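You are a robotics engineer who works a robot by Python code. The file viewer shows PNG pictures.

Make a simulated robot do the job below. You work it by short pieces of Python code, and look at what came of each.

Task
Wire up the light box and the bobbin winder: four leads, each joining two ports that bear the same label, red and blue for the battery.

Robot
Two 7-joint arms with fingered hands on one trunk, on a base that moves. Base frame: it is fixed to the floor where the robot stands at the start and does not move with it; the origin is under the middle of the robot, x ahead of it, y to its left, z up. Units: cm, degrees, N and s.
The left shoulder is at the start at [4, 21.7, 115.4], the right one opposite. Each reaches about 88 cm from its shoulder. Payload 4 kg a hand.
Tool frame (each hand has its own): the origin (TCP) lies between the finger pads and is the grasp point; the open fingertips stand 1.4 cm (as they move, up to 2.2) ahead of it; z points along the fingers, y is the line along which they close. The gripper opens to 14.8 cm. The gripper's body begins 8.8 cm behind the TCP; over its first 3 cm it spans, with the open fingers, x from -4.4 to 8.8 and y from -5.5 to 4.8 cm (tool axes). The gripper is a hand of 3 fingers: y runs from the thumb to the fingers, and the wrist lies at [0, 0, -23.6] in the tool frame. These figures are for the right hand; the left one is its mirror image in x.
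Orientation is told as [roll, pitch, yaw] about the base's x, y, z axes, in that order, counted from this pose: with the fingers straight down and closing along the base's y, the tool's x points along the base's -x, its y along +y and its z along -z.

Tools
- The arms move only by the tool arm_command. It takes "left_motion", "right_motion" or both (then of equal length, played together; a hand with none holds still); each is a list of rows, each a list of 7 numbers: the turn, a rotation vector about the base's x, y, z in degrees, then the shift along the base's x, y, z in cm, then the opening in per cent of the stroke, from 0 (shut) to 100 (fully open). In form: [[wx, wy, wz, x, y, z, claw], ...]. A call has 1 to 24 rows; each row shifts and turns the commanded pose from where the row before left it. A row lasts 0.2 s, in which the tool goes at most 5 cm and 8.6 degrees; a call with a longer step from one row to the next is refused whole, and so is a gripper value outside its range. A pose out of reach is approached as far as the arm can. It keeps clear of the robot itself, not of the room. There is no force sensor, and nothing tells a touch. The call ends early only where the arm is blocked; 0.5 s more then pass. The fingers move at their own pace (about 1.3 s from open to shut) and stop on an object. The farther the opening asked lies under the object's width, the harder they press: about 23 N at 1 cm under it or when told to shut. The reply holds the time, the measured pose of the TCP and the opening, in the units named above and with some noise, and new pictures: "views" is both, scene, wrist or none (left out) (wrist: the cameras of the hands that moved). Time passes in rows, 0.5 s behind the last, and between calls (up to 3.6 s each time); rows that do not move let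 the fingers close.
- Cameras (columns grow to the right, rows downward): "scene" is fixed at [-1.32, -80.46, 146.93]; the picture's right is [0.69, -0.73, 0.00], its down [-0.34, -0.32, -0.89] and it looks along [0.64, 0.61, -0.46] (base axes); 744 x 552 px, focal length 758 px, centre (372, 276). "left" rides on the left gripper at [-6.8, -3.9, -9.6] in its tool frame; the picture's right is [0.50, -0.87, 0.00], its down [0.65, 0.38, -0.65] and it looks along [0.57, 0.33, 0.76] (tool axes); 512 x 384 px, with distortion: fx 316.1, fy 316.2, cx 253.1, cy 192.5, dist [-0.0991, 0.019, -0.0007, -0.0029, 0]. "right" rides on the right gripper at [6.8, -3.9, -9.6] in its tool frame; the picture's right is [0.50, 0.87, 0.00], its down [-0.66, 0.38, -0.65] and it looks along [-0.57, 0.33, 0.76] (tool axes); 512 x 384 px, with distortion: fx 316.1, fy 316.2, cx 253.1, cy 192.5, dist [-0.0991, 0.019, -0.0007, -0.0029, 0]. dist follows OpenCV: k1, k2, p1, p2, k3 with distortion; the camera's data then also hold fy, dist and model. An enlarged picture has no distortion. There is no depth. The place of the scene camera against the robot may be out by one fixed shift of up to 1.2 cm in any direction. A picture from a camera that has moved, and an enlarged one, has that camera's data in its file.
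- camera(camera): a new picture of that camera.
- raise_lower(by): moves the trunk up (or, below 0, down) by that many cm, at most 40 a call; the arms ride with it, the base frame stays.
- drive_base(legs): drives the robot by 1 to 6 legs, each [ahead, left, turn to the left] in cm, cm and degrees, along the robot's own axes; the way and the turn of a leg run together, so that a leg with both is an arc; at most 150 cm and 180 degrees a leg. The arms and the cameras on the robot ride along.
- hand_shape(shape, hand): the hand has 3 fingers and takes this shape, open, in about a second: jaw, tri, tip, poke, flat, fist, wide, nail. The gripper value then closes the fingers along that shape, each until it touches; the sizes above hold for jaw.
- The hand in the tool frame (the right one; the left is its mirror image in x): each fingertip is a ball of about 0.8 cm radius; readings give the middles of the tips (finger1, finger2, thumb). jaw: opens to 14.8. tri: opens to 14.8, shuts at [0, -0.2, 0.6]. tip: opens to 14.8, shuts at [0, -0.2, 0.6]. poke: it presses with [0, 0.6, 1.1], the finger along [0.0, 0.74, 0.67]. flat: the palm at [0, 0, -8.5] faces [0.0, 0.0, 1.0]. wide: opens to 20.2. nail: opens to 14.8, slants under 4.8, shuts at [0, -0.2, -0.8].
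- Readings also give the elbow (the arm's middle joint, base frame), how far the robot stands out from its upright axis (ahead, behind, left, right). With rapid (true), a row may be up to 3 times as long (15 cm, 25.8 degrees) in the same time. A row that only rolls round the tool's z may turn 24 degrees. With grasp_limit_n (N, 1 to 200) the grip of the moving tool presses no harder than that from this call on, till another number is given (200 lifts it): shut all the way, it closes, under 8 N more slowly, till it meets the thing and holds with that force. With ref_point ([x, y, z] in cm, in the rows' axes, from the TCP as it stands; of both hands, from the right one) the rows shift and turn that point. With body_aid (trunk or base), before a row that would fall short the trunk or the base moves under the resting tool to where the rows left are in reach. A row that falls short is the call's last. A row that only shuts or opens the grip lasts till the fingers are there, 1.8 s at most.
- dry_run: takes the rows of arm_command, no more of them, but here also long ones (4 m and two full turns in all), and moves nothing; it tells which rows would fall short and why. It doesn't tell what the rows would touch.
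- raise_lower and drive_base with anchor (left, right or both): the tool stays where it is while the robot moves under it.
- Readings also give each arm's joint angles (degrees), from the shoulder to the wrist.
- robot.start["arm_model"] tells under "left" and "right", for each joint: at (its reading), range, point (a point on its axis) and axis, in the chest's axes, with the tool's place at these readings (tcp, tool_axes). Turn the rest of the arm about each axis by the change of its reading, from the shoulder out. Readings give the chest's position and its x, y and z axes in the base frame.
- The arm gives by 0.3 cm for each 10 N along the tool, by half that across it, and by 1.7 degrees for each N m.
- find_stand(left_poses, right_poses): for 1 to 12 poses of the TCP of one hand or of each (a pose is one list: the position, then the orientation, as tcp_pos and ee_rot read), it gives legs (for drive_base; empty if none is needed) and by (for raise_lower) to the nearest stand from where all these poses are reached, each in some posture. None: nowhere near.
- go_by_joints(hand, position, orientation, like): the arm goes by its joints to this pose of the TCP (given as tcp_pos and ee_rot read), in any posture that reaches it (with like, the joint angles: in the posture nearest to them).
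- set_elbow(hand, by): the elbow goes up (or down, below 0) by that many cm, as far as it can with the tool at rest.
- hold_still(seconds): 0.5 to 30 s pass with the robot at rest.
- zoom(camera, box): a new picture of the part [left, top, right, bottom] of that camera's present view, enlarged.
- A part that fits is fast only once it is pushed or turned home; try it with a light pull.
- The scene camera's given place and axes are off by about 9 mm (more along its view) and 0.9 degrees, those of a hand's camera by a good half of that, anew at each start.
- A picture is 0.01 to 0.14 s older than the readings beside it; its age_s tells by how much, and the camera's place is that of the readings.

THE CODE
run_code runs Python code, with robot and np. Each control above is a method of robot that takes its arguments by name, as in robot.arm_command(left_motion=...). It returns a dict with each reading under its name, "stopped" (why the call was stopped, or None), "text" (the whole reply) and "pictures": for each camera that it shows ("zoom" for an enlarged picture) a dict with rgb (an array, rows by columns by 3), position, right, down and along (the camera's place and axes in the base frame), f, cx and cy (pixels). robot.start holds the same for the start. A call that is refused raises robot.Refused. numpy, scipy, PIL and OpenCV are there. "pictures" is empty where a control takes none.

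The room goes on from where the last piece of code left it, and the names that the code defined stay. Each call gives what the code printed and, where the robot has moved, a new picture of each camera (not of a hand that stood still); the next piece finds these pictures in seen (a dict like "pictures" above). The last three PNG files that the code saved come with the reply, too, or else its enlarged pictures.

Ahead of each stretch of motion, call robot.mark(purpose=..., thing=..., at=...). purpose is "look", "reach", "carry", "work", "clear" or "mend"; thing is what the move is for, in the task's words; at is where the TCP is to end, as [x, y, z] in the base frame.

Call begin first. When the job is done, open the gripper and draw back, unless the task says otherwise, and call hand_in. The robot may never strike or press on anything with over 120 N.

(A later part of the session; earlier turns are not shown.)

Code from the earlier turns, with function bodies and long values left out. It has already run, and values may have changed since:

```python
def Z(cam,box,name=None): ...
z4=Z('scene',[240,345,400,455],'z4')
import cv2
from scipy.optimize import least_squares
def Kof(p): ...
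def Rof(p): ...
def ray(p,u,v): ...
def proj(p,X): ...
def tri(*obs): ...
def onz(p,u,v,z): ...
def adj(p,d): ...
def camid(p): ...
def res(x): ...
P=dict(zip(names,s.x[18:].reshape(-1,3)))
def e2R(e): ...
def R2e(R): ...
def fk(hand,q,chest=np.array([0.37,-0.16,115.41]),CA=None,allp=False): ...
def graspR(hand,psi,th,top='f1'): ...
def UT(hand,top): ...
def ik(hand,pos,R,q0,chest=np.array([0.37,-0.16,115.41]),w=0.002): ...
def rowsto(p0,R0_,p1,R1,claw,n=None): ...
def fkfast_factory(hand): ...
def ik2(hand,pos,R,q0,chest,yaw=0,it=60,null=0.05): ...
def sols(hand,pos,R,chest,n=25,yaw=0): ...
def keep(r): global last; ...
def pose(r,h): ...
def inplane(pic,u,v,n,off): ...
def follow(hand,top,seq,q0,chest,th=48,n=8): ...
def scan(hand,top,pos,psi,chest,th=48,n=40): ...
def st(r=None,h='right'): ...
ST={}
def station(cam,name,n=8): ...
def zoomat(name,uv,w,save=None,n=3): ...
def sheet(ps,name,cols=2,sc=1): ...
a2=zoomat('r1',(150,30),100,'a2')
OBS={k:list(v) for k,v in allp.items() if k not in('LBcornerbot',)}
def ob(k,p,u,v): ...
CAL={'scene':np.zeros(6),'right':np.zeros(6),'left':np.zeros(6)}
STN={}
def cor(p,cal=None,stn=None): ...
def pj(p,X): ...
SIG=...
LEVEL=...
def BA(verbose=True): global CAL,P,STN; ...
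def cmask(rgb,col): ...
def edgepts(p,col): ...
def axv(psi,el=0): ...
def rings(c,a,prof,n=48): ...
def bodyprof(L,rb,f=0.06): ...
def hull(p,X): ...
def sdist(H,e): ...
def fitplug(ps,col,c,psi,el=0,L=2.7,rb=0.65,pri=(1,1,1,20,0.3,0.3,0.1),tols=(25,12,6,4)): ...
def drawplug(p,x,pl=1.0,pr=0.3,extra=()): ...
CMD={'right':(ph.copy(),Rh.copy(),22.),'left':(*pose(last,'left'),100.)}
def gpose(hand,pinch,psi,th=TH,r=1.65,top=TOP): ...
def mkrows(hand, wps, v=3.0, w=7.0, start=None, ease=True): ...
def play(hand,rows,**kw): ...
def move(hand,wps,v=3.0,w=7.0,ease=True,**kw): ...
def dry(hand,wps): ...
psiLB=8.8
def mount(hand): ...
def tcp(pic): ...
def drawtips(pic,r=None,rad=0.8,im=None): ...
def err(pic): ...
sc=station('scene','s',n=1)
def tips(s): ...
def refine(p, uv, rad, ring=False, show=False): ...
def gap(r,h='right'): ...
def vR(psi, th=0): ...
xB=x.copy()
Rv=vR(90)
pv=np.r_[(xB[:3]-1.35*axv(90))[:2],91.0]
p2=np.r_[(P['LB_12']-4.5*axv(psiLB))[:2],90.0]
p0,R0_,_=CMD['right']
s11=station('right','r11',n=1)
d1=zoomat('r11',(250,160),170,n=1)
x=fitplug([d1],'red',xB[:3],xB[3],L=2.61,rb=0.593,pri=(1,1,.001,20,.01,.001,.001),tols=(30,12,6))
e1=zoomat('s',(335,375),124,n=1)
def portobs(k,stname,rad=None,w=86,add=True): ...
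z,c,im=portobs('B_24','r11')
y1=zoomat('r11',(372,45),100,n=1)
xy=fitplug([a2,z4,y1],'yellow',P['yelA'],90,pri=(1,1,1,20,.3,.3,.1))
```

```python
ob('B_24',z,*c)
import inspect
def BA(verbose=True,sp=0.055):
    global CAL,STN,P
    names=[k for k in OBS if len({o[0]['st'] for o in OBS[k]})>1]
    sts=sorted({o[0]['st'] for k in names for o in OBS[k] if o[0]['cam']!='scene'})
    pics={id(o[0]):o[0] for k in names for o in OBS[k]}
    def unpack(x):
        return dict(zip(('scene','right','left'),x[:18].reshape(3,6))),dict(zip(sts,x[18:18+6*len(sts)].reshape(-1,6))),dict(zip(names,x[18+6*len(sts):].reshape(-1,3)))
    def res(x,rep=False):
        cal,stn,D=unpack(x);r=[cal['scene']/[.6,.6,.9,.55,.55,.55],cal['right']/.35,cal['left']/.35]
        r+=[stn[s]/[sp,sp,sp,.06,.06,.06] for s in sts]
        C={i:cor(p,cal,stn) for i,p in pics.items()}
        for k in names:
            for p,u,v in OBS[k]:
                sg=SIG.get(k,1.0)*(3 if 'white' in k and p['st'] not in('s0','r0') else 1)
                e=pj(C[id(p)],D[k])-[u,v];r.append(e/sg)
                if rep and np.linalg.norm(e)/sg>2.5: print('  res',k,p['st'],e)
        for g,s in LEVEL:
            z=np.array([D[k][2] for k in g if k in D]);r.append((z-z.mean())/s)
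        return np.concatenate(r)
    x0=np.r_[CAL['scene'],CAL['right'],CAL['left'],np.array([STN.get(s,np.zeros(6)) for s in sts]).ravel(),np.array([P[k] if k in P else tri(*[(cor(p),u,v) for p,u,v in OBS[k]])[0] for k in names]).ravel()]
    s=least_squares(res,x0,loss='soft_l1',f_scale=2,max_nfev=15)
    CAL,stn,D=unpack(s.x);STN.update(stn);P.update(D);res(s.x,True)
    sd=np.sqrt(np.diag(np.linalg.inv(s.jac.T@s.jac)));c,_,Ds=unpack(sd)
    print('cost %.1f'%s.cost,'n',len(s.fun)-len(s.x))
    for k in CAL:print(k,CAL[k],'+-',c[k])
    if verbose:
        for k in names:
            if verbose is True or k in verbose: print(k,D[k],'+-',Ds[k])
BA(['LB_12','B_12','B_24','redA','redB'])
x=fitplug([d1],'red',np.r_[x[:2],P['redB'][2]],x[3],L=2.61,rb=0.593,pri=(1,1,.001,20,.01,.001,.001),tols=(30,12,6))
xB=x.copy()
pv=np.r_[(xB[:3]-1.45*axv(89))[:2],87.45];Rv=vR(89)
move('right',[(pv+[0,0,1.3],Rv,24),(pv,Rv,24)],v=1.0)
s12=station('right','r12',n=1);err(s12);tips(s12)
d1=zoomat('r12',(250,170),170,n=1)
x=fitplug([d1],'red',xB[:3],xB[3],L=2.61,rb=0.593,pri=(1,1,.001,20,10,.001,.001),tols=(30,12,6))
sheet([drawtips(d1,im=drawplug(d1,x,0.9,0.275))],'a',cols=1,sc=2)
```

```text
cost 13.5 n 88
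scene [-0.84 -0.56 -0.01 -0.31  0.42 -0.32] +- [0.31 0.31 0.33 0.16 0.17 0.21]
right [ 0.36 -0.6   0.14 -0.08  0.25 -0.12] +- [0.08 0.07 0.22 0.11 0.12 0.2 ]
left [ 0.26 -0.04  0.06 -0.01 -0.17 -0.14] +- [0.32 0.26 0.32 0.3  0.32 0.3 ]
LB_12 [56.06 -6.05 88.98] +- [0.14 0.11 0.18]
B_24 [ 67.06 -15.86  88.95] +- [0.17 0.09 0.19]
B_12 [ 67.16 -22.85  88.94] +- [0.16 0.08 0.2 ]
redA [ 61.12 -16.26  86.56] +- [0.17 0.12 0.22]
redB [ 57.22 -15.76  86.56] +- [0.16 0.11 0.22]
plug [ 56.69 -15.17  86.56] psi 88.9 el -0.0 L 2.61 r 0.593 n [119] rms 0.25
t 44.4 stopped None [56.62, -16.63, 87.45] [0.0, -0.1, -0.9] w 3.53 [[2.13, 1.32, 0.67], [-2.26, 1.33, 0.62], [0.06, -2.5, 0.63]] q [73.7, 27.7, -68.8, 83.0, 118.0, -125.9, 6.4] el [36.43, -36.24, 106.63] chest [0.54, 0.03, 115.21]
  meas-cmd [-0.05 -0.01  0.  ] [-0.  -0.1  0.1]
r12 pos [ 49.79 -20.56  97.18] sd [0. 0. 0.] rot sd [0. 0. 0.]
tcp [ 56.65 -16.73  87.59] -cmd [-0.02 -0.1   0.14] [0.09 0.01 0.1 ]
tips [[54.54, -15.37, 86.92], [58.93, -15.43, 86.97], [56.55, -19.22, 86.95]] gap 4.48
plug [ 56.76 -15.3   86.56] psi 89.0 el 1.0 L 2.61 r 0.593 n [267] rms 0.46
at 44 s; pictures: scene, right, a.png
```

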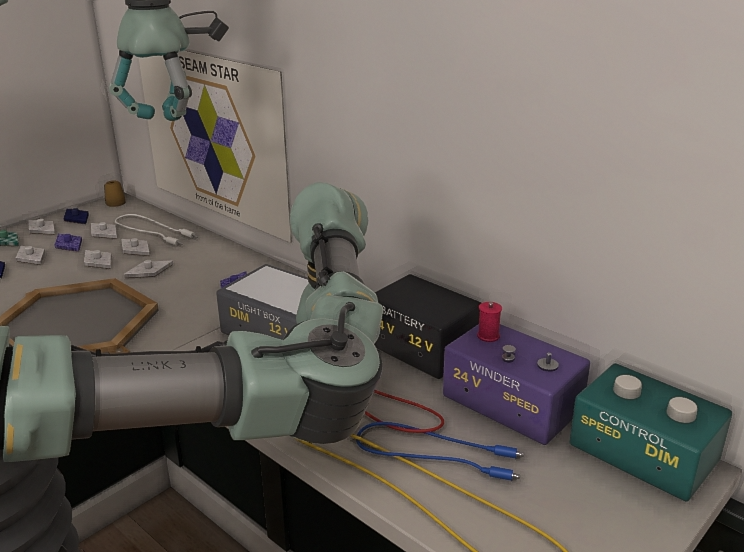

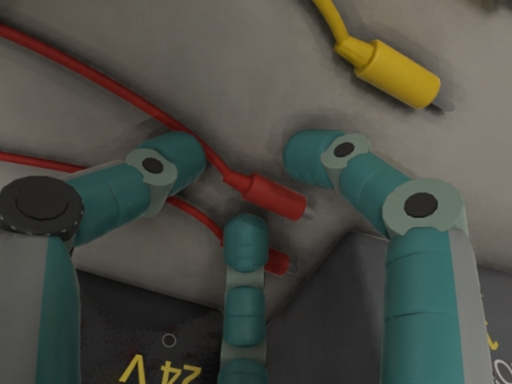

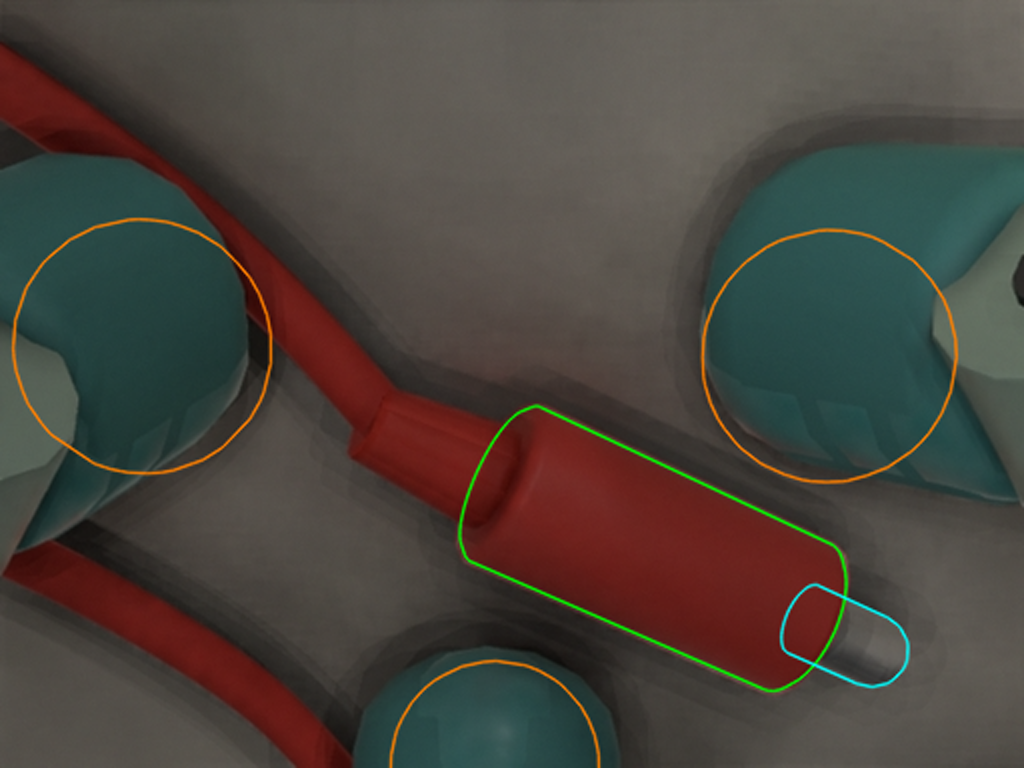

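```python
play('right',[[0,0,0,0.03,0.05,-0.15,20],[0,0,0,0,0,0,0]],grasp_limit_n=6)
def gap(r,h='right'):
    t=np.array(r[h+'_fingertips'])
    print('t',r['time_s'],'w',r[h+'_grip_width'],t.tolist(),'gaps f1f2 %.2f f1t %.2f f2t %.2f'%(np.linalg.norm(t[0]-t[1]),np.linalg.norm(t[0]-t[2]),np.linalg.norm(t[1]-t[2])),'z',r[h+'_tcp_pos'][2])
gap(last)
ims=[robot.zoom(camera='right',box=[176,127,346,254])['pictures']['zoom']]
for i in range(2):
    r=keep(robot.hold_still(seconds=0.5));gap(r)
    ims.append(robot.zoom(camera='right',box=[176,127,346,254])['pictures']['zoom'])
sheet(ims,'a')
```

```text
t 46.1 stopped None [56.78, -16.59, 87.65] [0.2, -0.3, -0.9] w 0.1 [[0.89, 0.51, 0.61], [-0.91, 0.49, 0.65], [0.0, -1.15, 0.76]] q [73.8, 27.5, -68.7, 82.7, 117.8, -125.9, 6.2] el [36.61, -35.93, 106.76] chest [0.54, 0.04, 115.19]
  meas-cmd [ 0.08 -0.02  0.35] [ 0.19 -0.3   0.1 ]
t 46.1 w 0.1 [[0.89, 0.51, 0.61], [-0.91, 0.49, 0.65], [0.0, -1.15, 0.76]] gaps f1f2 1.80 f1t 1.89 f2t 1.88 z 87.65
t 46.7 w 0.04 [[0.68, 0.39, 0.61], [-0.7, 0.12, 0.55], [-0.01, -0.7, 0.52]] gaps f1f2 1.41 f1t 1.29 f2t 1.07 z 87.46
t 47.2 w 0.04 [[0.68, 0.39, 0.61], [-0.61, 0.12, 0.57], [-0.01, -0.7, 0.52]] gaps f1f2 1.32 f1t 1.29 f2t 1.02 z 87.45
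at 47 s; pictures: scene, right, a.png
```

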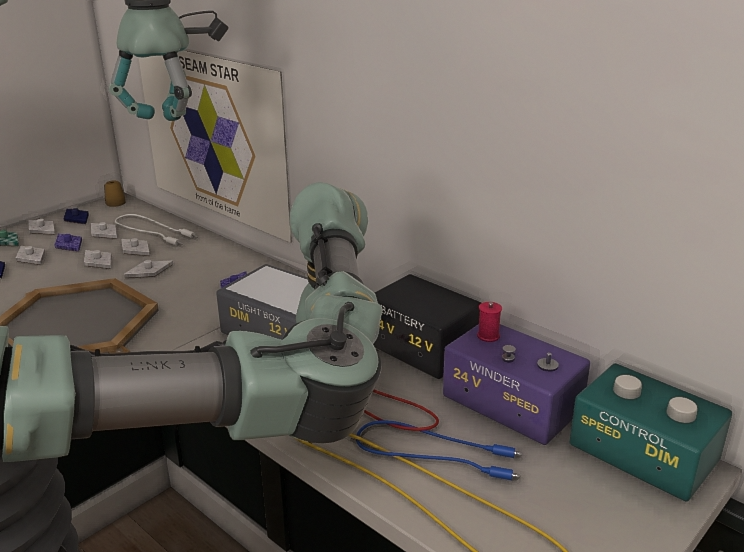

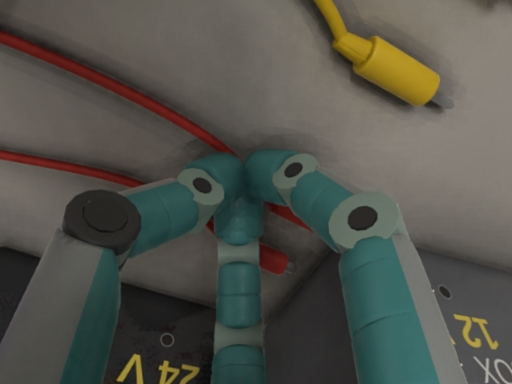

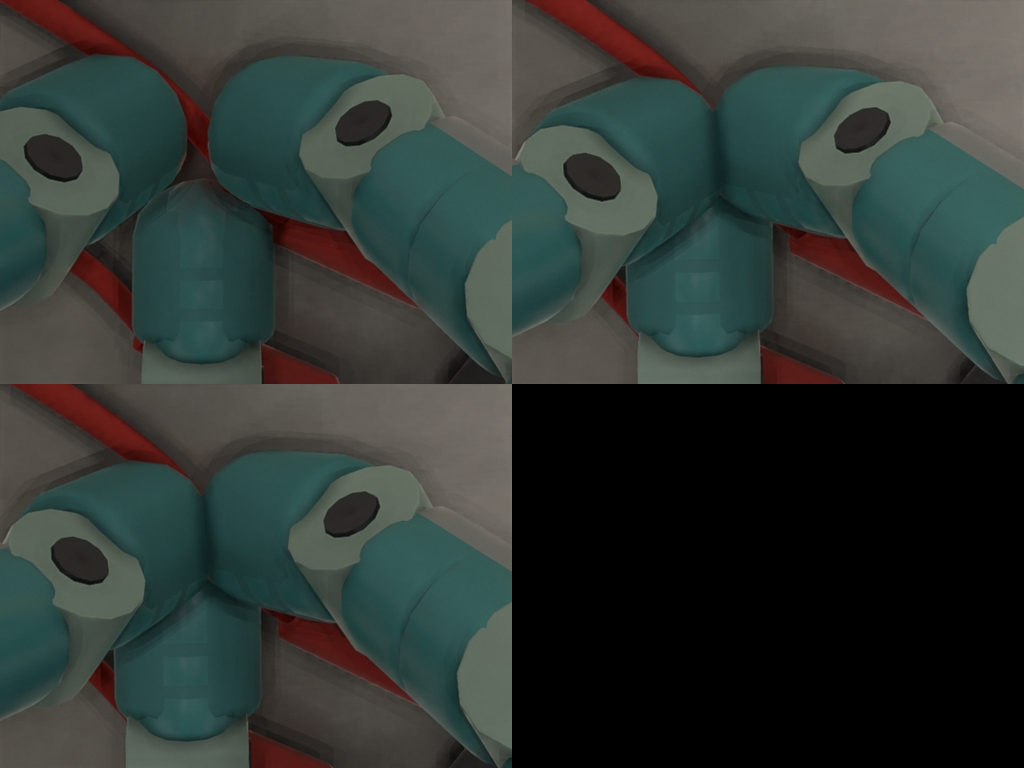

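```python
play('right',[[0,0,0,-0.2,-0.5,0.3,0],[0,0,0,-0.4,-0.7,0.6,0],[0,0,0,-0.4,-0.7,0.8,0],[0,0,0,-0.2,-0.4,0.8,0]]);gap(last)
s13=station('right','r13',n=1)
d1=zoomat('r13',(280,180),200,n=1)
sheet([d1],'a',cols=1,sc=2)
```

```text
t 48.6 stopped None [55.57, -18.87, 89.77] [0.1, -0.2, -1.0] w 0.1 [[0.68, 0.39, 0.61], [-0.59, 0.14, 0.44], [-0.01, -0.7, 0.52]] q [75.2, 31.7, -68.2, 87.4, 122.4, -128.7, 8.9] el [35.64, -38.59, 108.37] chest [0.66, -0.04, 115.31]
  meas-cmd [ 0.07  0.   -0.03] [ 0.1 -0.2  0. ]
t 48.6 w 0.1 [[0.68, 0.39, 0.61], [-0.59, 0.14, 0.44], [-0.01, -0.7, 0.52]] gaps f1f2 1.31 f1t 1.29 f2t 1.02 z 89.77
r13 pos [ 48.65 -22.64  99.34] sd [0. 0. 0.] rot sd [0. 0. 0.]
at 49 s; pictures: scene, right, a.png
```

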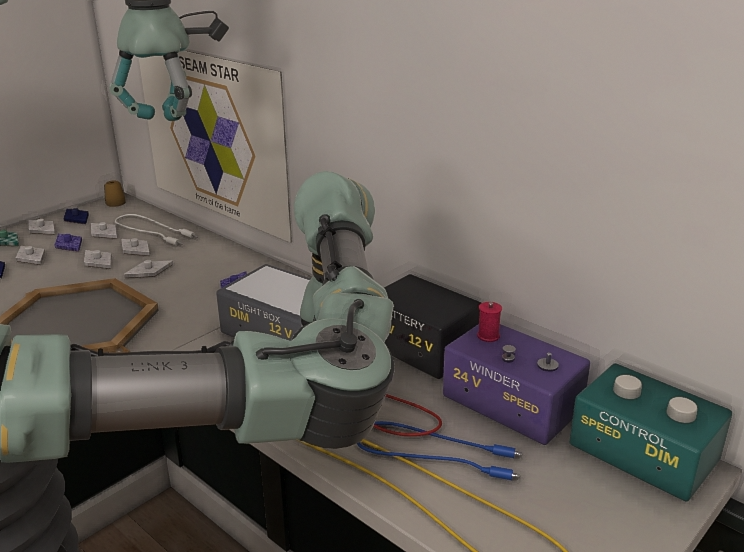

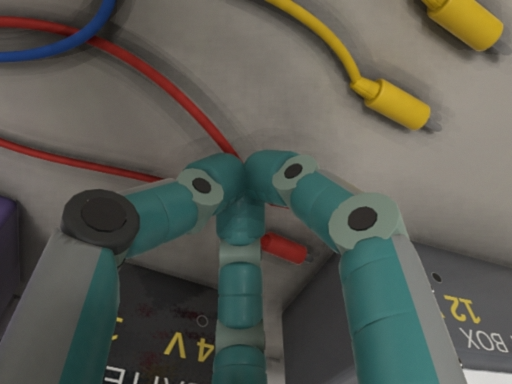

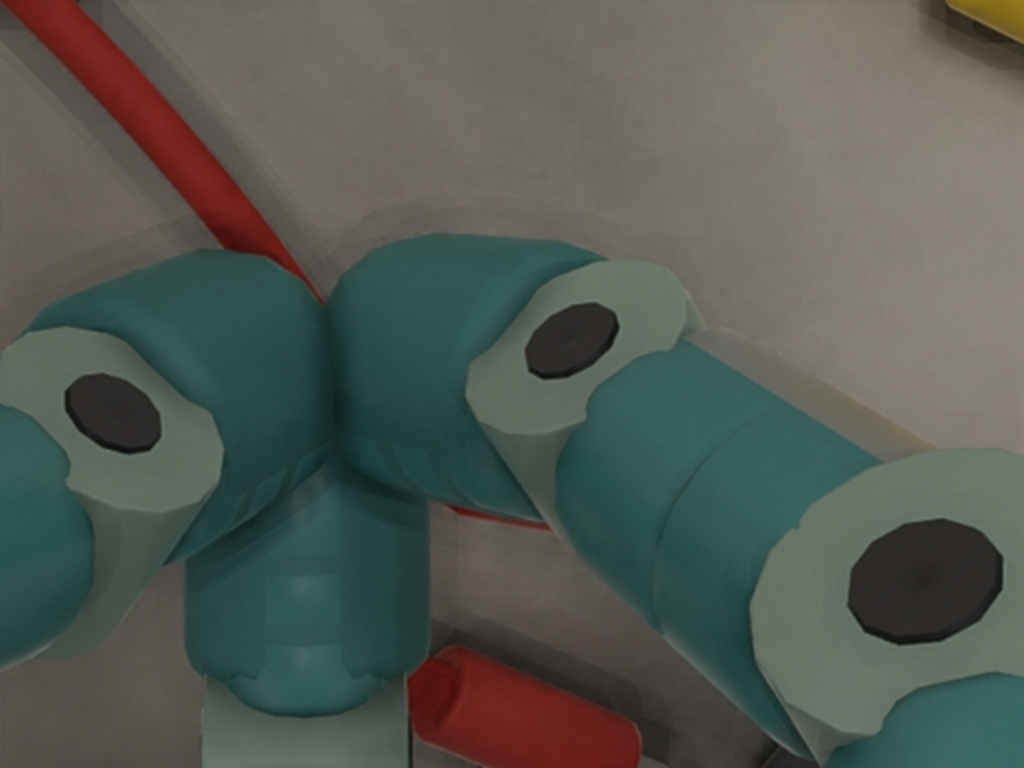

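```python
robot.mark(purpose='carry',thing='red lead plug',at=[48.5,-7.2,94])
p0,R0_,_=CMD['right']
wp=[(p0+[-1.5,1,3.5],vR(75),0),(np.array([48.5,-7.2,94.5]),vR(psiLB,10),0)]
dry('right',wp)
move('right',wp,v=2.5,w=7);gap(last)
s14=station('right','r14',n=1)
d1=zoomat('r14',(280,170),200,n=1)
e1=zoomat('s',pj(cor(sc),[50,-7,92]),124,n=1)
sheet([d1,e1],'a',cols=2,sc=1.3)
```

```text
every row is in reach
right fingertips at the last pose, as now bent (base frame): [[48.9, -6.5, 94.0], [48.9, -7.8, 94.1], [47.9, -7.3, 93.9]]
t 52.0 stopped None [48.63, -7.11, 94.42] [10.1, 0.0, -81.3] w 0.0 [[0.51, 0.37, 0.46], [-0.59, 0.14, 0.44], [0.03, -0.53, 0.5]] q [92.6, 26.2, -88.8, 110.4, 117.4, -107.9, 109.9] el [38.14, -35.22, 116.91] chest [0.64, 0.01, 115.28]
  meas-cmd [ 0.13  0.09 -0.08] [ 0.02 -0.1  -0.1 ]
t 52.0 w 0.0 [[0.51, 0.37, 0.46], [-0.59, 0.14, 0.44], [0.03, -0.53, 0.5]] gaps f1f2 1.12 f1t 1.02 f2t 0.91 z 94.42
r14 pos [ 41.93  -1.3  103.13] sd [0. 0. 0.] rot sd [0. 0. 0.]
at 52 s; pictures: scene, right, a.png
```

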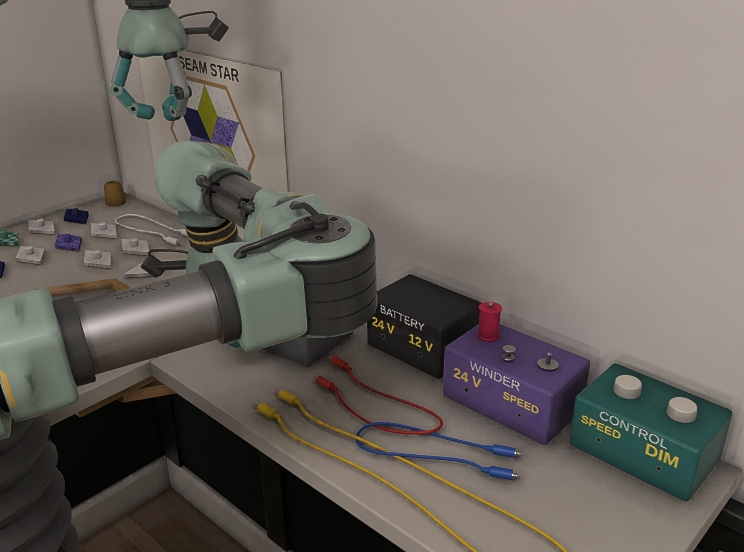

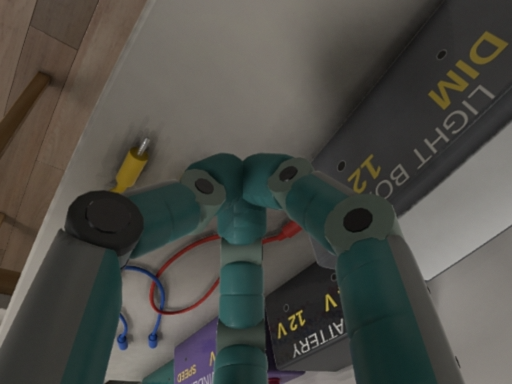

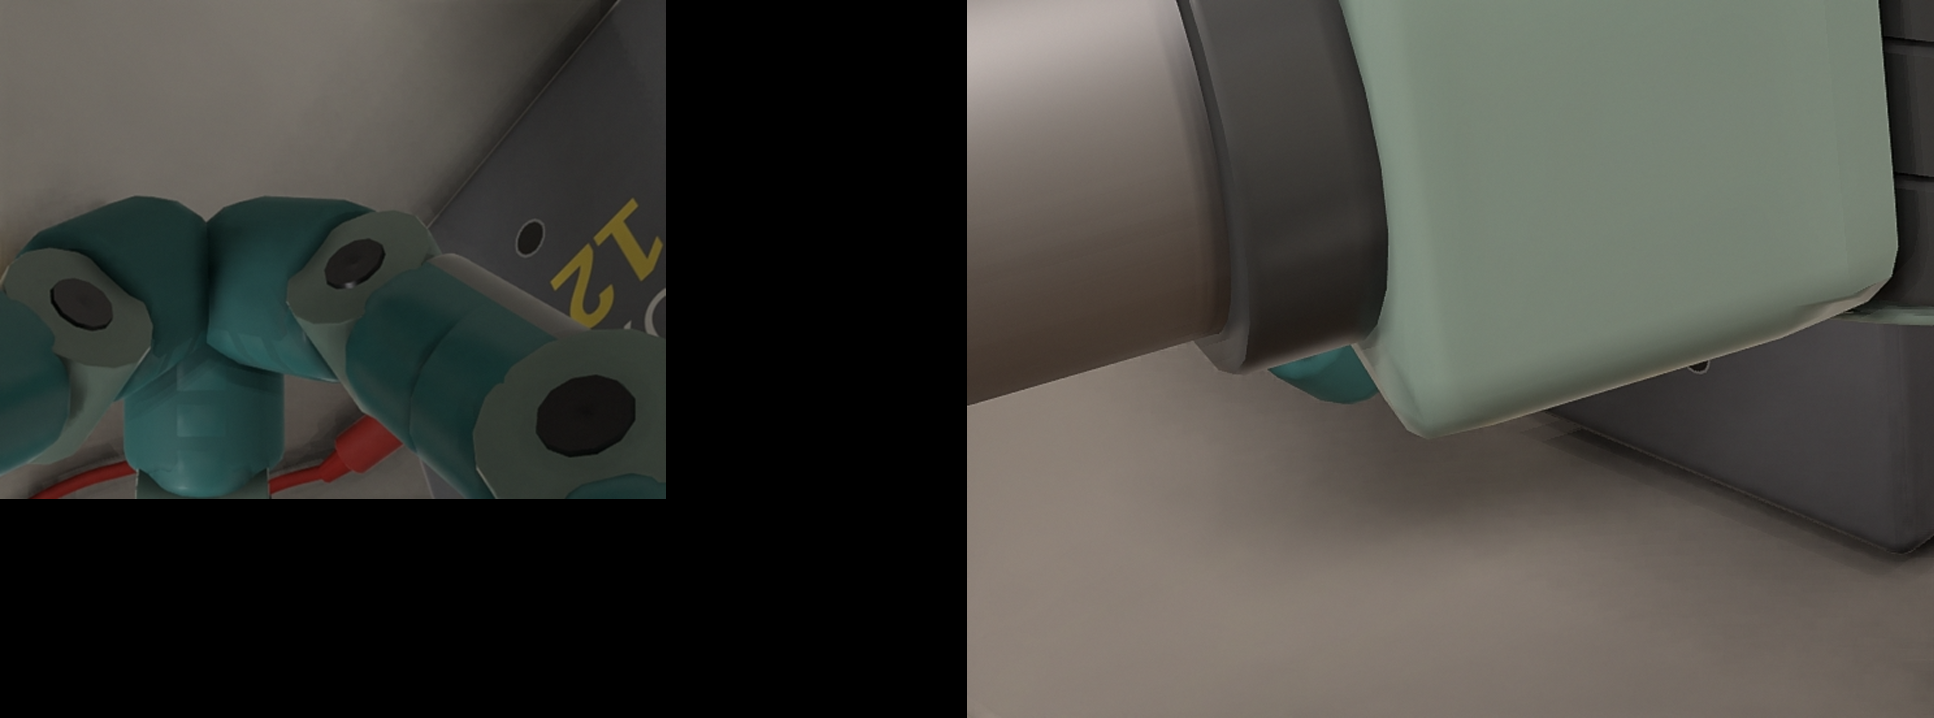

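```python
e1=zoomat('s',(335,385),124,n=2)
zb=P['redB'][2]
xB=fitplug([e1],'red',onz(cor(sc),325,383,zb),95,L=2.61,rb=0.593,pri=(1,1,.001,20,.01,.001,.001),tols=(25,12,6))
xA=fitplug([e1],'red',onz(cor(sc),338,361,zb),100,L=2.61,rb=0.593,pri=(1,1,.001,20,.01,.001,.001),tols=(25,12,6))
im=drawplug(e1,xB,.9,.275);im=drawplug({**e1,'rgb':im},xA,.9,.275)
# tail size from the close picture of the yellow plug
q=cor(y1);a=axv(xy[3])
d1=zoomat('r14',(290,230),100,n=1)
sheet([im,drawplug(d1,xA,.9,.275)],'a',sc=1.3)
q=cor(ST['r12']);
for uv in((222,181),(226,174),(239,191),(246,178)): print(onz(q,*uv,zb))
```

```text
plug [ 55.62 -15.59  86.56] psi 90.0 el 0.0 L 2.61 r 0.593 n [149] rms 0.22
plug [ 60.42 -13.48  86.56] psi 86.7 el 0.0 L 2.61 r 0.593 n [139] rms 0.40
[ 57.03 -17.63  86.56]
[ 56.63 -17.64  86.56]
[ 57.17 -16.77  86.56]
[ 56.42 -16.84  86.56]
at 52 s; pictures: a.png
```

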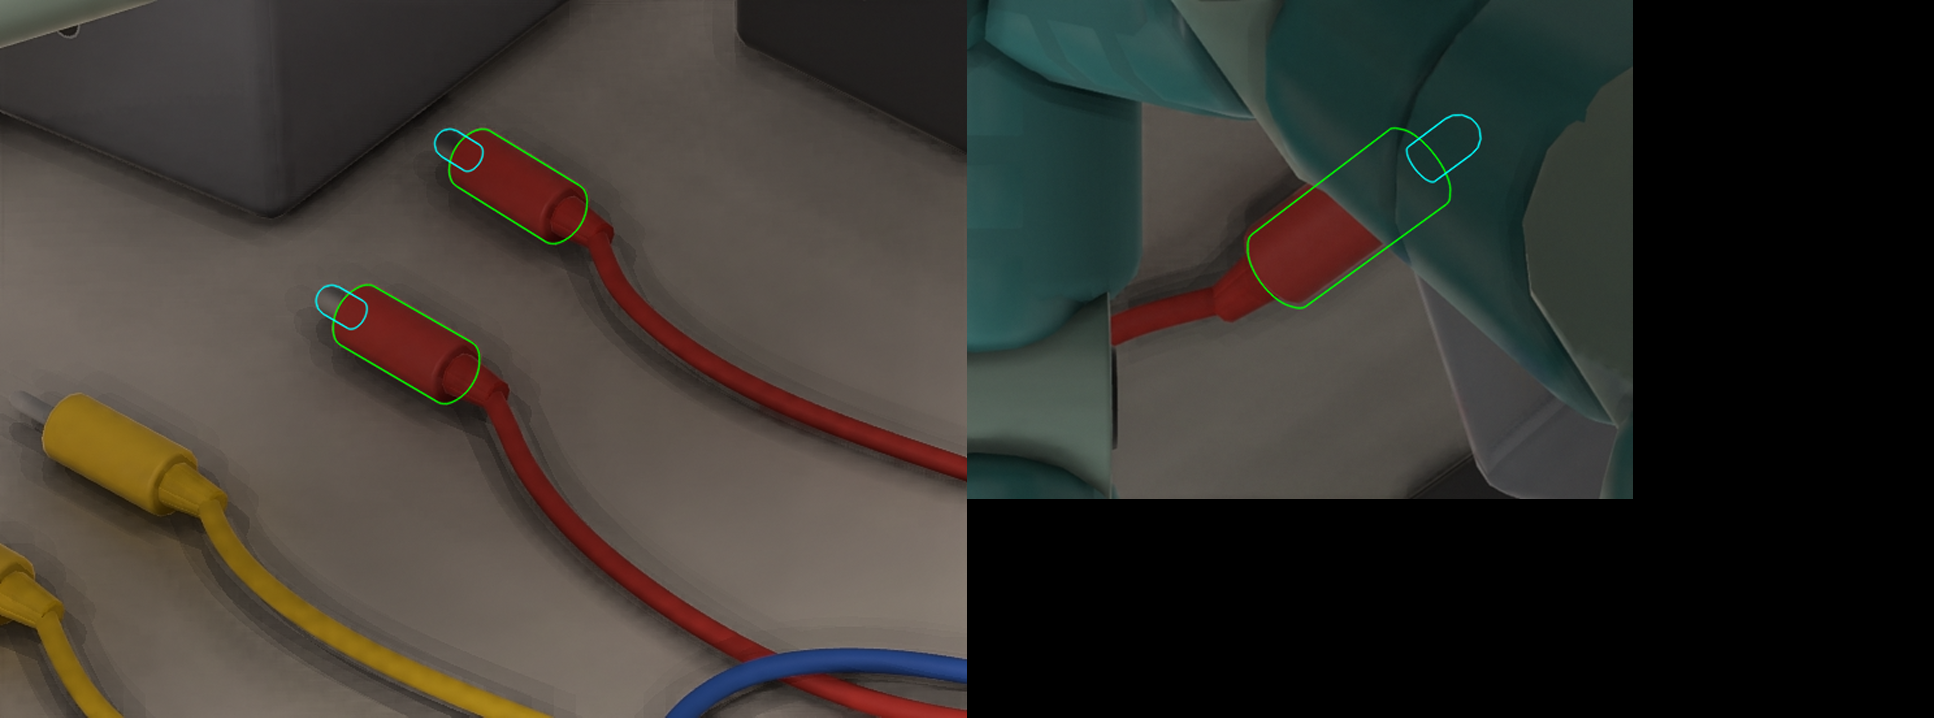

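```python
robot.mark(purpose='mend',thing='red lead plug',at=[55.6,-18,86])
r=keep(robot.hand_shape(shape='nail',hand='right'));CMD['right']=(*CMD['right'][:2],100.)
Rv=vR(90);pv=np.r_[(xB[:3]-(1.3+0.4+0.68)*axv(90))[:2],88.6]
p0,R0_,_=CMD['right']
wp=[(p0+[1.5,-3.5,0.5],vR(35,6),45),(pv+[0,0,3],vR(80),14),(pv,Rv,14)]
move('right',wp,v=2.5,w=7.5)
s15=station('right','r15',n=1);err(s15);tips(s15)
d1=zoomat('r15',(270,170),170,n=1)
x=fitplug([d1],'red',xB[:3],xB[3],L=2.61,rb=0.593,pri=(1,1,.001,20,.01,.001,.001),tols=(30,12,6))
sheet([drawtips(d1,im=drawplug(d1,x,0.9,0.275))],'a',cols=1,sc=2)
```

```text
t 56.2 stopped None [55.61, -18.11, 88.49] [0.0, 0.0, 0.1] w 2.09 [[1.4, 0.82, -0.91], [-1.39, 0.86, -0.84], [0.07, -1.78, -0.9]] q [74.9, 30.7, -69.5, 86.6, 120.9, -126.8, 7.0] el [36.02, -37.93, 107.39] chest [0.56, -0.07, 115.01]
  meas-cmd [-0.01 -0.14 -0.11] [ 0.  -0.   0.1]
r15 pos [ 48.8  -22.17  98.23] sd [0. 0. 0.] rot sd [0. 0. 0.]
tcp [ 55.57 -18.23  88.62] -cmd [-0.04 -0.26  0.02] [-0.05  0.08  0.19]
tips [[54.17, -17.41, 89.53], [56.96, -17.37, 89.45], [55.51, -20.01, 89.52]] gap 3.02
plug [ 55.62 -15.59  86.56] psi 90.0 el 0.0 L 2.61 r 0.593 n [0] rms nan
at 56 s; pictures: scene, right, a.png
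```

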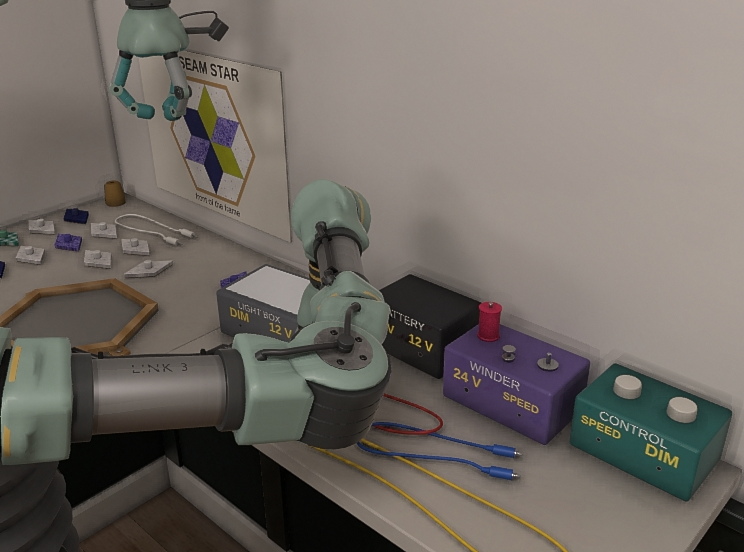

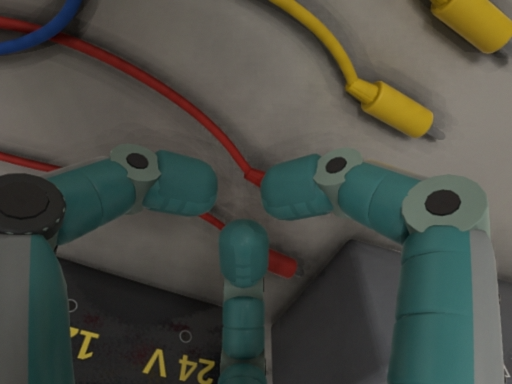

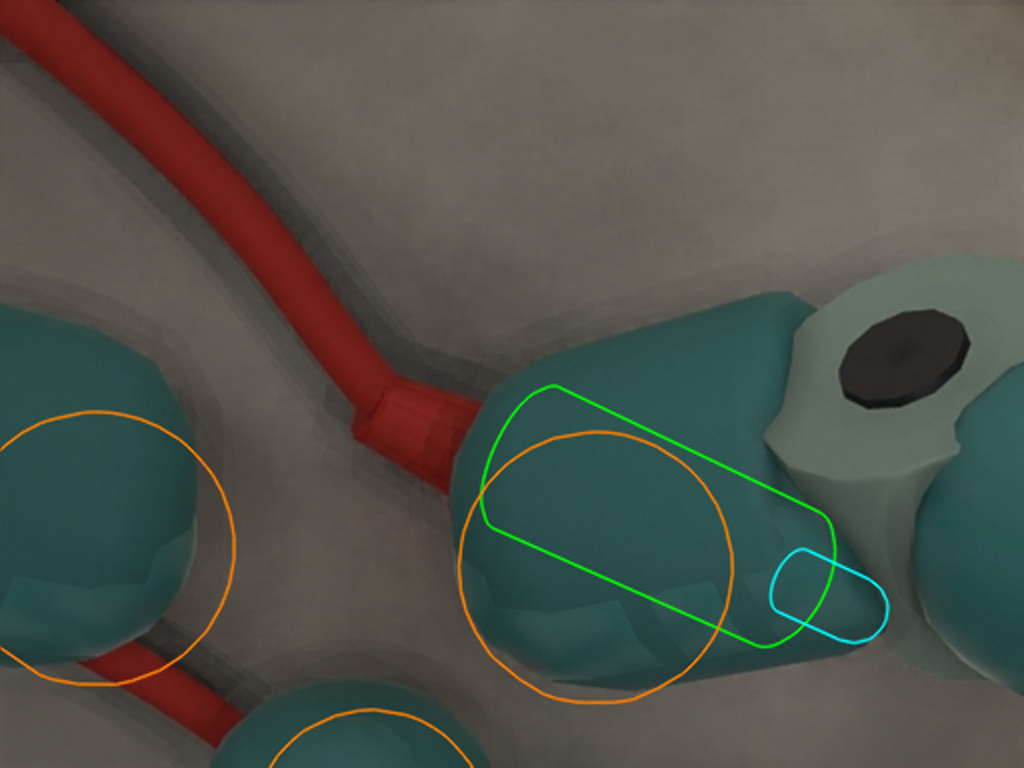

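```python
pv[2]=85.85;pv[1]+=0.1
play('right',mkrows('right',[(pv,Rv,17)],v=1.0,start=(*CMD['right'][:2],17)))
s16=station('right','r16',n=1);err(s16);tips(s16)
d1=zoomat('r16',(270,195),170,n=1)
x=fitplug([d1],'red',xB[:3],xB[3],L=2.61,rb=0.593,pri=(1,1,.001,20,10,.001,.001),tols=(30,12,6))
sheet([drawtips(d1,im=drawplug(d1,x,0.9,0.275))],'a',cols=1,sc=2)
```

```text
t 57.5 stopped None [55.66, -17.82, 85.97] [0.0, 0.0, 0.1] w 2.47 [[1.81, 0.95, -0.84], [-1.82, 0.99, -0.77], [0.0, -2.08, -0.8]] q [70.1, 29.6, -66.8, 85.6, 115.9, -126.1, 5.0] el [35.51, -37.46, 105.43] chest [0.55, 0.01, 115.48]
  meas-cmd [0.04 0.05 0.12] [-0.   0.   0.1]
r16 pos [ 48.77 -21.86  95.51] sd [0. 0. 0.] rot sd [0. 0. 0.]
tcp [ 55.54 -17.9   85.9 ] -cmd [-0.08 -0.04  0.05] [0.1  0.13 0.13]
tips [[53.73, -16.96, 86.75], [57.36, -16.91, 86.67], [55.55, -19.99, 86.7]] gap 3.57
plug [ 55.59 -15.7   86.56] psi 90.3 el 0.5 L 2.61 r 0.590 n [288] rms 0.49
at 57 s; pictures: scene, right, a.png
```

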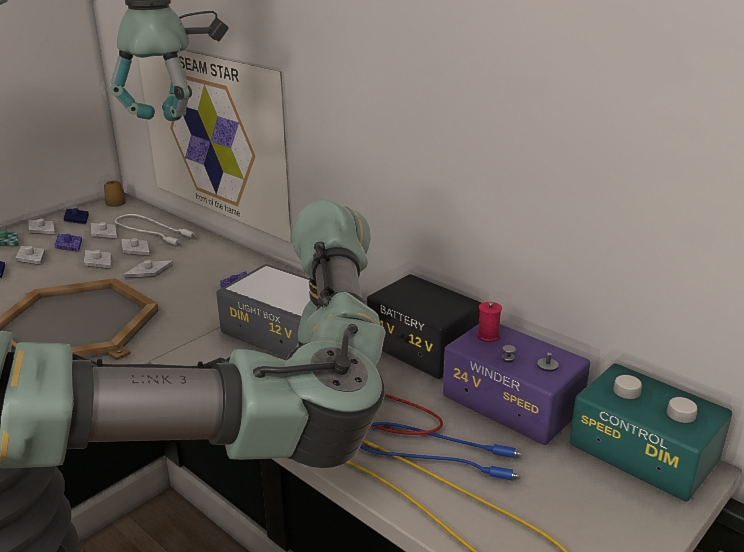

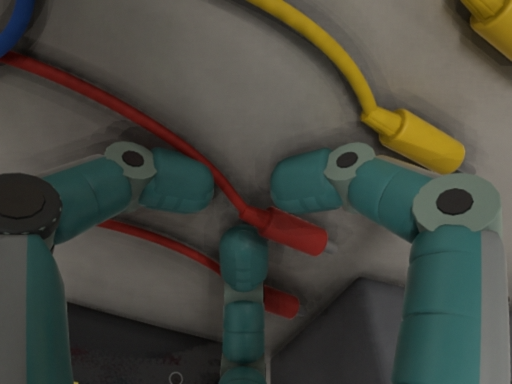

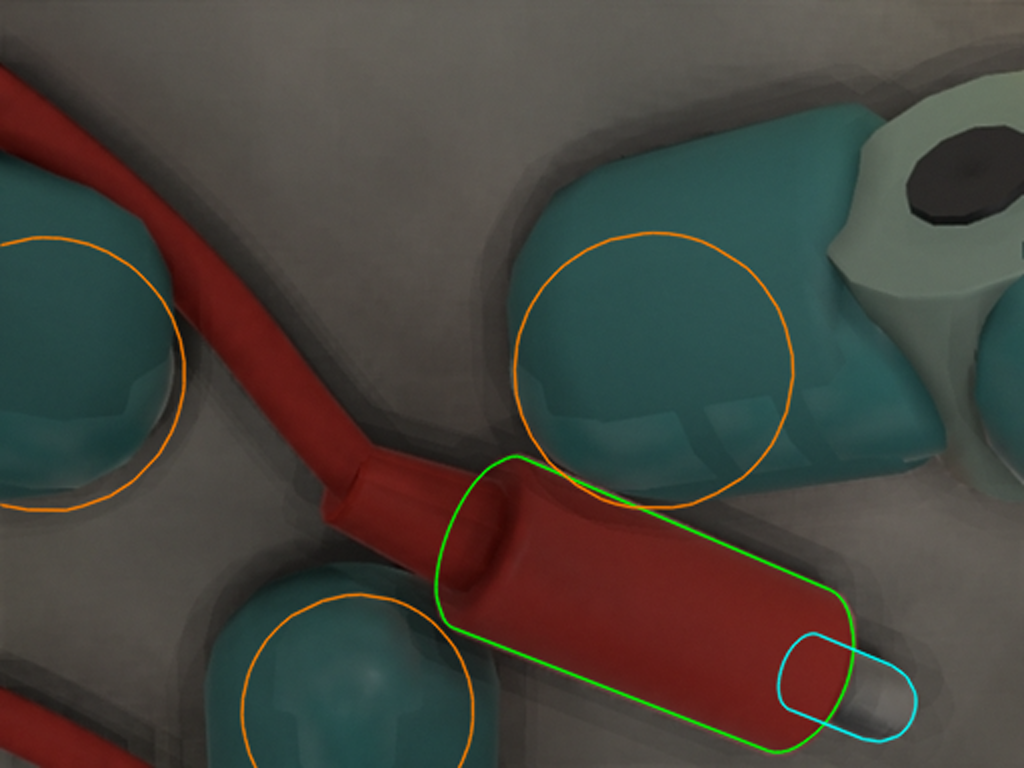

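```python
play('right',[[0,0,0,0.03,-0.3,-0.15,17],[0,0,0,0,0,0,0]],grasp_limit_n=5)
gap(last)
ims=[robot.zoom(camera='right',box=[186,147,356,274])['pictures']['zoom']]
for i in range(2):
    r=keep(robot.hold_still(seconds=0.5));gap(r)
    ims.append(robot.zoom(camera='right',box=[186,147,356,274])['pictures']['zoom'])
sheet(ims,'a')
```

```text
t 58.5 stopped None [55.78, -18.14, 86.0] [0.1, -0.1, 0.1] w 0.71 [[1.05, 0.63, -0.76], [-1.0, 0.62, -0.76], [0.04, -1.12, -0.77]] q [70.1, 29.8, -66.6, 85.4, 115.8, -126.0, 4.6] el [35.67, -37.65, 105.17] chest [0.65, -0.05, 115.47]
  meas-cmd [0.13 0.03 0.3 ] [ 0.1 -0.1  0.1]
t 58.5 w 0.71 [[1.05, 0.63, -0.76], [-1.0, 0.62, -0.76], [0.04, -1.12, -0.77]] gaps f1f2 2.05 f1t 2.02 f2t 2.03 z 86.0
t 59.1 w 0.0 [[0.99, 0.73, -0.77], [-1.03, 0.68, -0.76], [-0.06, -0.5, -0.7]] gaps f1f2 2.02 f1t 1.62 f2t 1.53 z 86.02
t 59.7 w 0.0 [[0.92, 0.69, -0.8], [-0.95, 0.36, -0.81], [0.04, -0.39, -0.84]] gaps f1f2 1.90 f1t 1.39 f2t 1.24 z 85.97
at 60 s; pictures: scene, right, a.png
```

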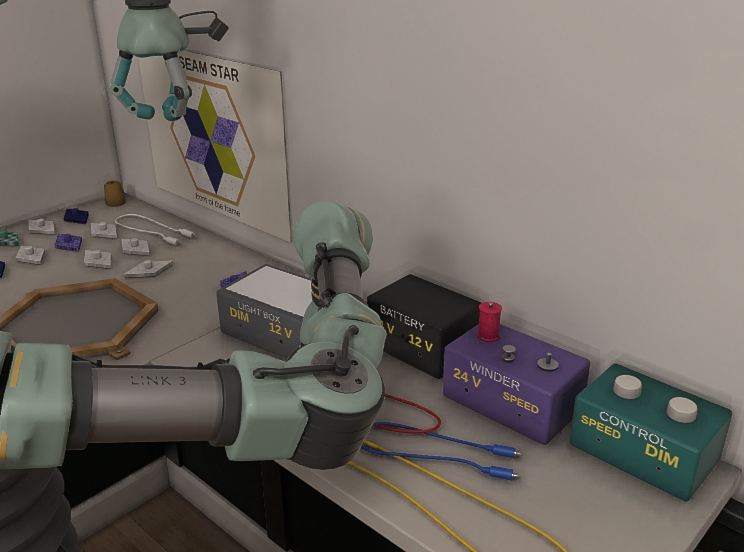

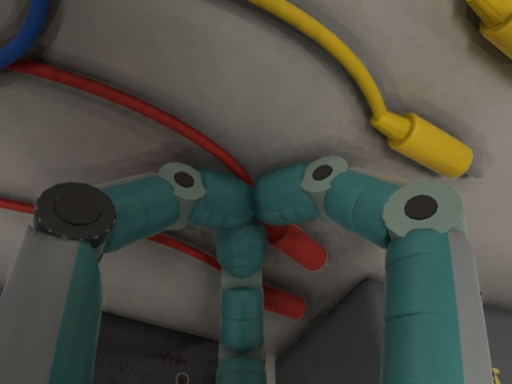

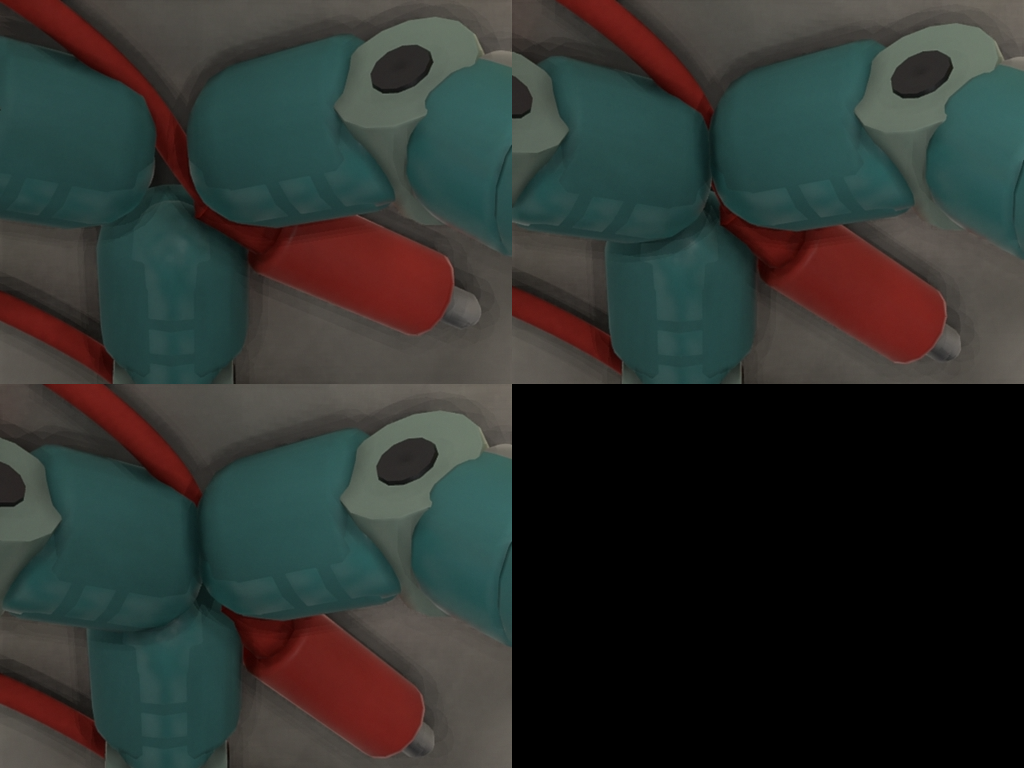

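```python
robot.mark(purpose='carry',thing='red lead plug',at=[51,-6.8,88.3])
play('right',[[0,0,0,0,0,.6,0],[0,0,0,0,0,.8,0],[0,0,0,0,0,.8,0],[0,0,0,0,0,.6,0]]);gap(last)
s17=station('right','r17',n=1);err(s17);tips(s17)
d1=zoomat('r17',(280,220),128,n=1)
x=fitplug([d1],'red',np.r_[56.2,-15.8,89.0],72,L=2.61,rb=0.593,pri=(1,1,2,20,30,.001,.001),tols=(60,30,12,6))
sheet([drawtips(d1,im=drawplug(d1,x,0.9,0.275))],'a',cols=1,sc=2)
```

```text
t 61.2 stopped None [55.57, -18.07, 88.43] [0.0, 0.0, 0.1] w 0.0 [[0.96, 0.7, -0.86], [-0.77, 0.41, -0.88], [-0.01, -0.52, -0.79]] q [73.6, 30.5, -68.2, 86.5, 120.0, -127.5, 6.9] el [35.77, -37.76, 107.26] chest [0.52, -0.02, 115.36]
  meas-cmd [-0.08  0.1  -0.07] [-0.   0.   0.1]
t 61.2 w 0.0 [[0.96, 0.7, -0.86], [-0.77, 0.41, -0.88], [-0.01, -0.52, -0.79]] gaps f1f2 1.75 f1t 1.56 f2t 1.20 z 88.43
r17 pos [ 48.77 -22.18  97.91] sd [0. 0. 0.] rot sd [0. 0. 0.]
tcp [ 55.54 -18.26  88.29] -cmd [-0.1  -0.09 -0.21] [-0.04  0.15  0.03]
tips [[54.59, -17.56, 89.15], [56.32, -17.85, 89.17], [55.56, -18.78, 89.08]] gap 1.20
plug [ 55.53 -16.03  89.41] psi 80.4 el -21.8 L 2.61 r 0.593 n [161] rms 2.59
at 61 s; pictures: scene, right, a.png
```

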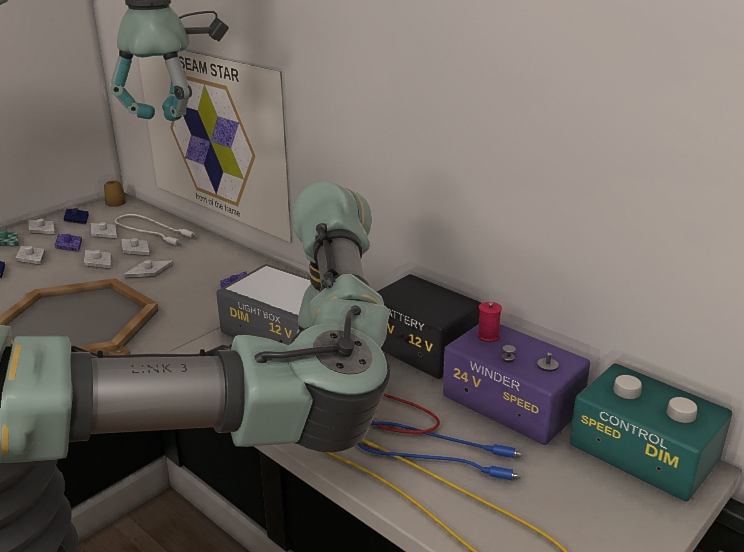

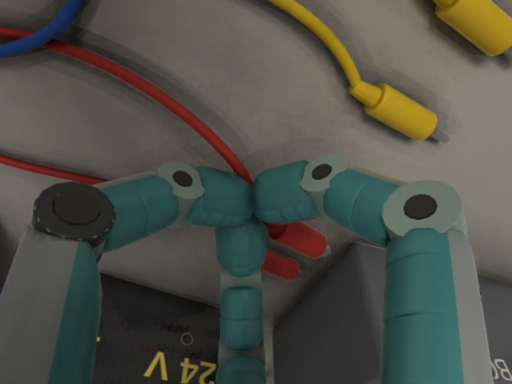

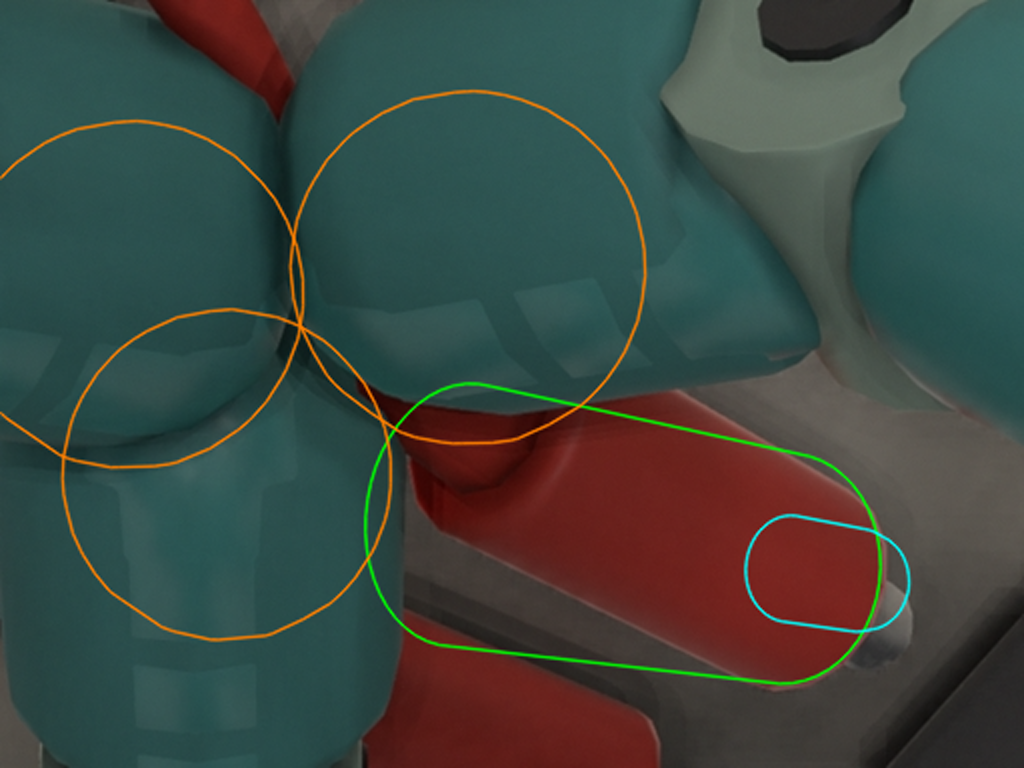

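```python
def multifit(ps,col,c,psi,el,spread=(0.4,12,12),n=14,L=2.61,rb=0.593,pri=(2,2,2,40,40,.001,.001),tols=(40,20,10,5)):
    import io,contextlib
    rs=np.random.RandomState(0);best=None;C=[cor(p) for p in ps];E=[edgepts(p,col) for p in ps]
    for i in range(n):
        k=0 if i==0 else 1
        with contextlib.redirect_stdout(io.StringIO()):
            try:x=fitplug(ps,col,np.array(c)+k*rs.normal(size=3)*spread[0],psi+k*rs.normal()*spread[1],el+k*rs.normal()*spread[2],L,rb,pri,tols)
            except Exception: continue
        X=rings(x[:3],axv(x[3],x[4]),bodyprof(x[5],x[6]))
        sc_=sum(np.exp(-(sdist(hull(p,X),e)/1.5)**2/2).sum() for p,e in zip(C,E) if len(e))
        if best is None or sc_>best[0]:best=(sc_,x)
    print('best %.0f'%best[0],best[1]);return best[1]
def intool(x,s):
    p,R=tcp(s);a=axv(x[3],x[4]);c=R.T@(x[:3]-p);at=R.T@a
    print('tool: centre',c,'axis',at,'rear',c-1.3*at,'tail',c-2.33*at,'pin tip',c+2.2*at);return c,at
x=multifit([d1],'red',[56.0,-15.9,88.7],72,-8)
intool(x,s17)
sheet([drawplug(d1,x,0.9,0.275)],'a',cols=1,sc=2)
```

```text
best 259 [ 56.28 -15.23  88.27  78.45  -6.8    2.61   0.59]
tool: centre [-0.74  3.02  0.01] axis [-0.2   0.97  0.12] rear [-0.48  1.76 -0.14] tail [-0.27  0.76 -0.26] pin tip [-1.18  5.16  0.27]
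at 61 s; pictures: a.png
```

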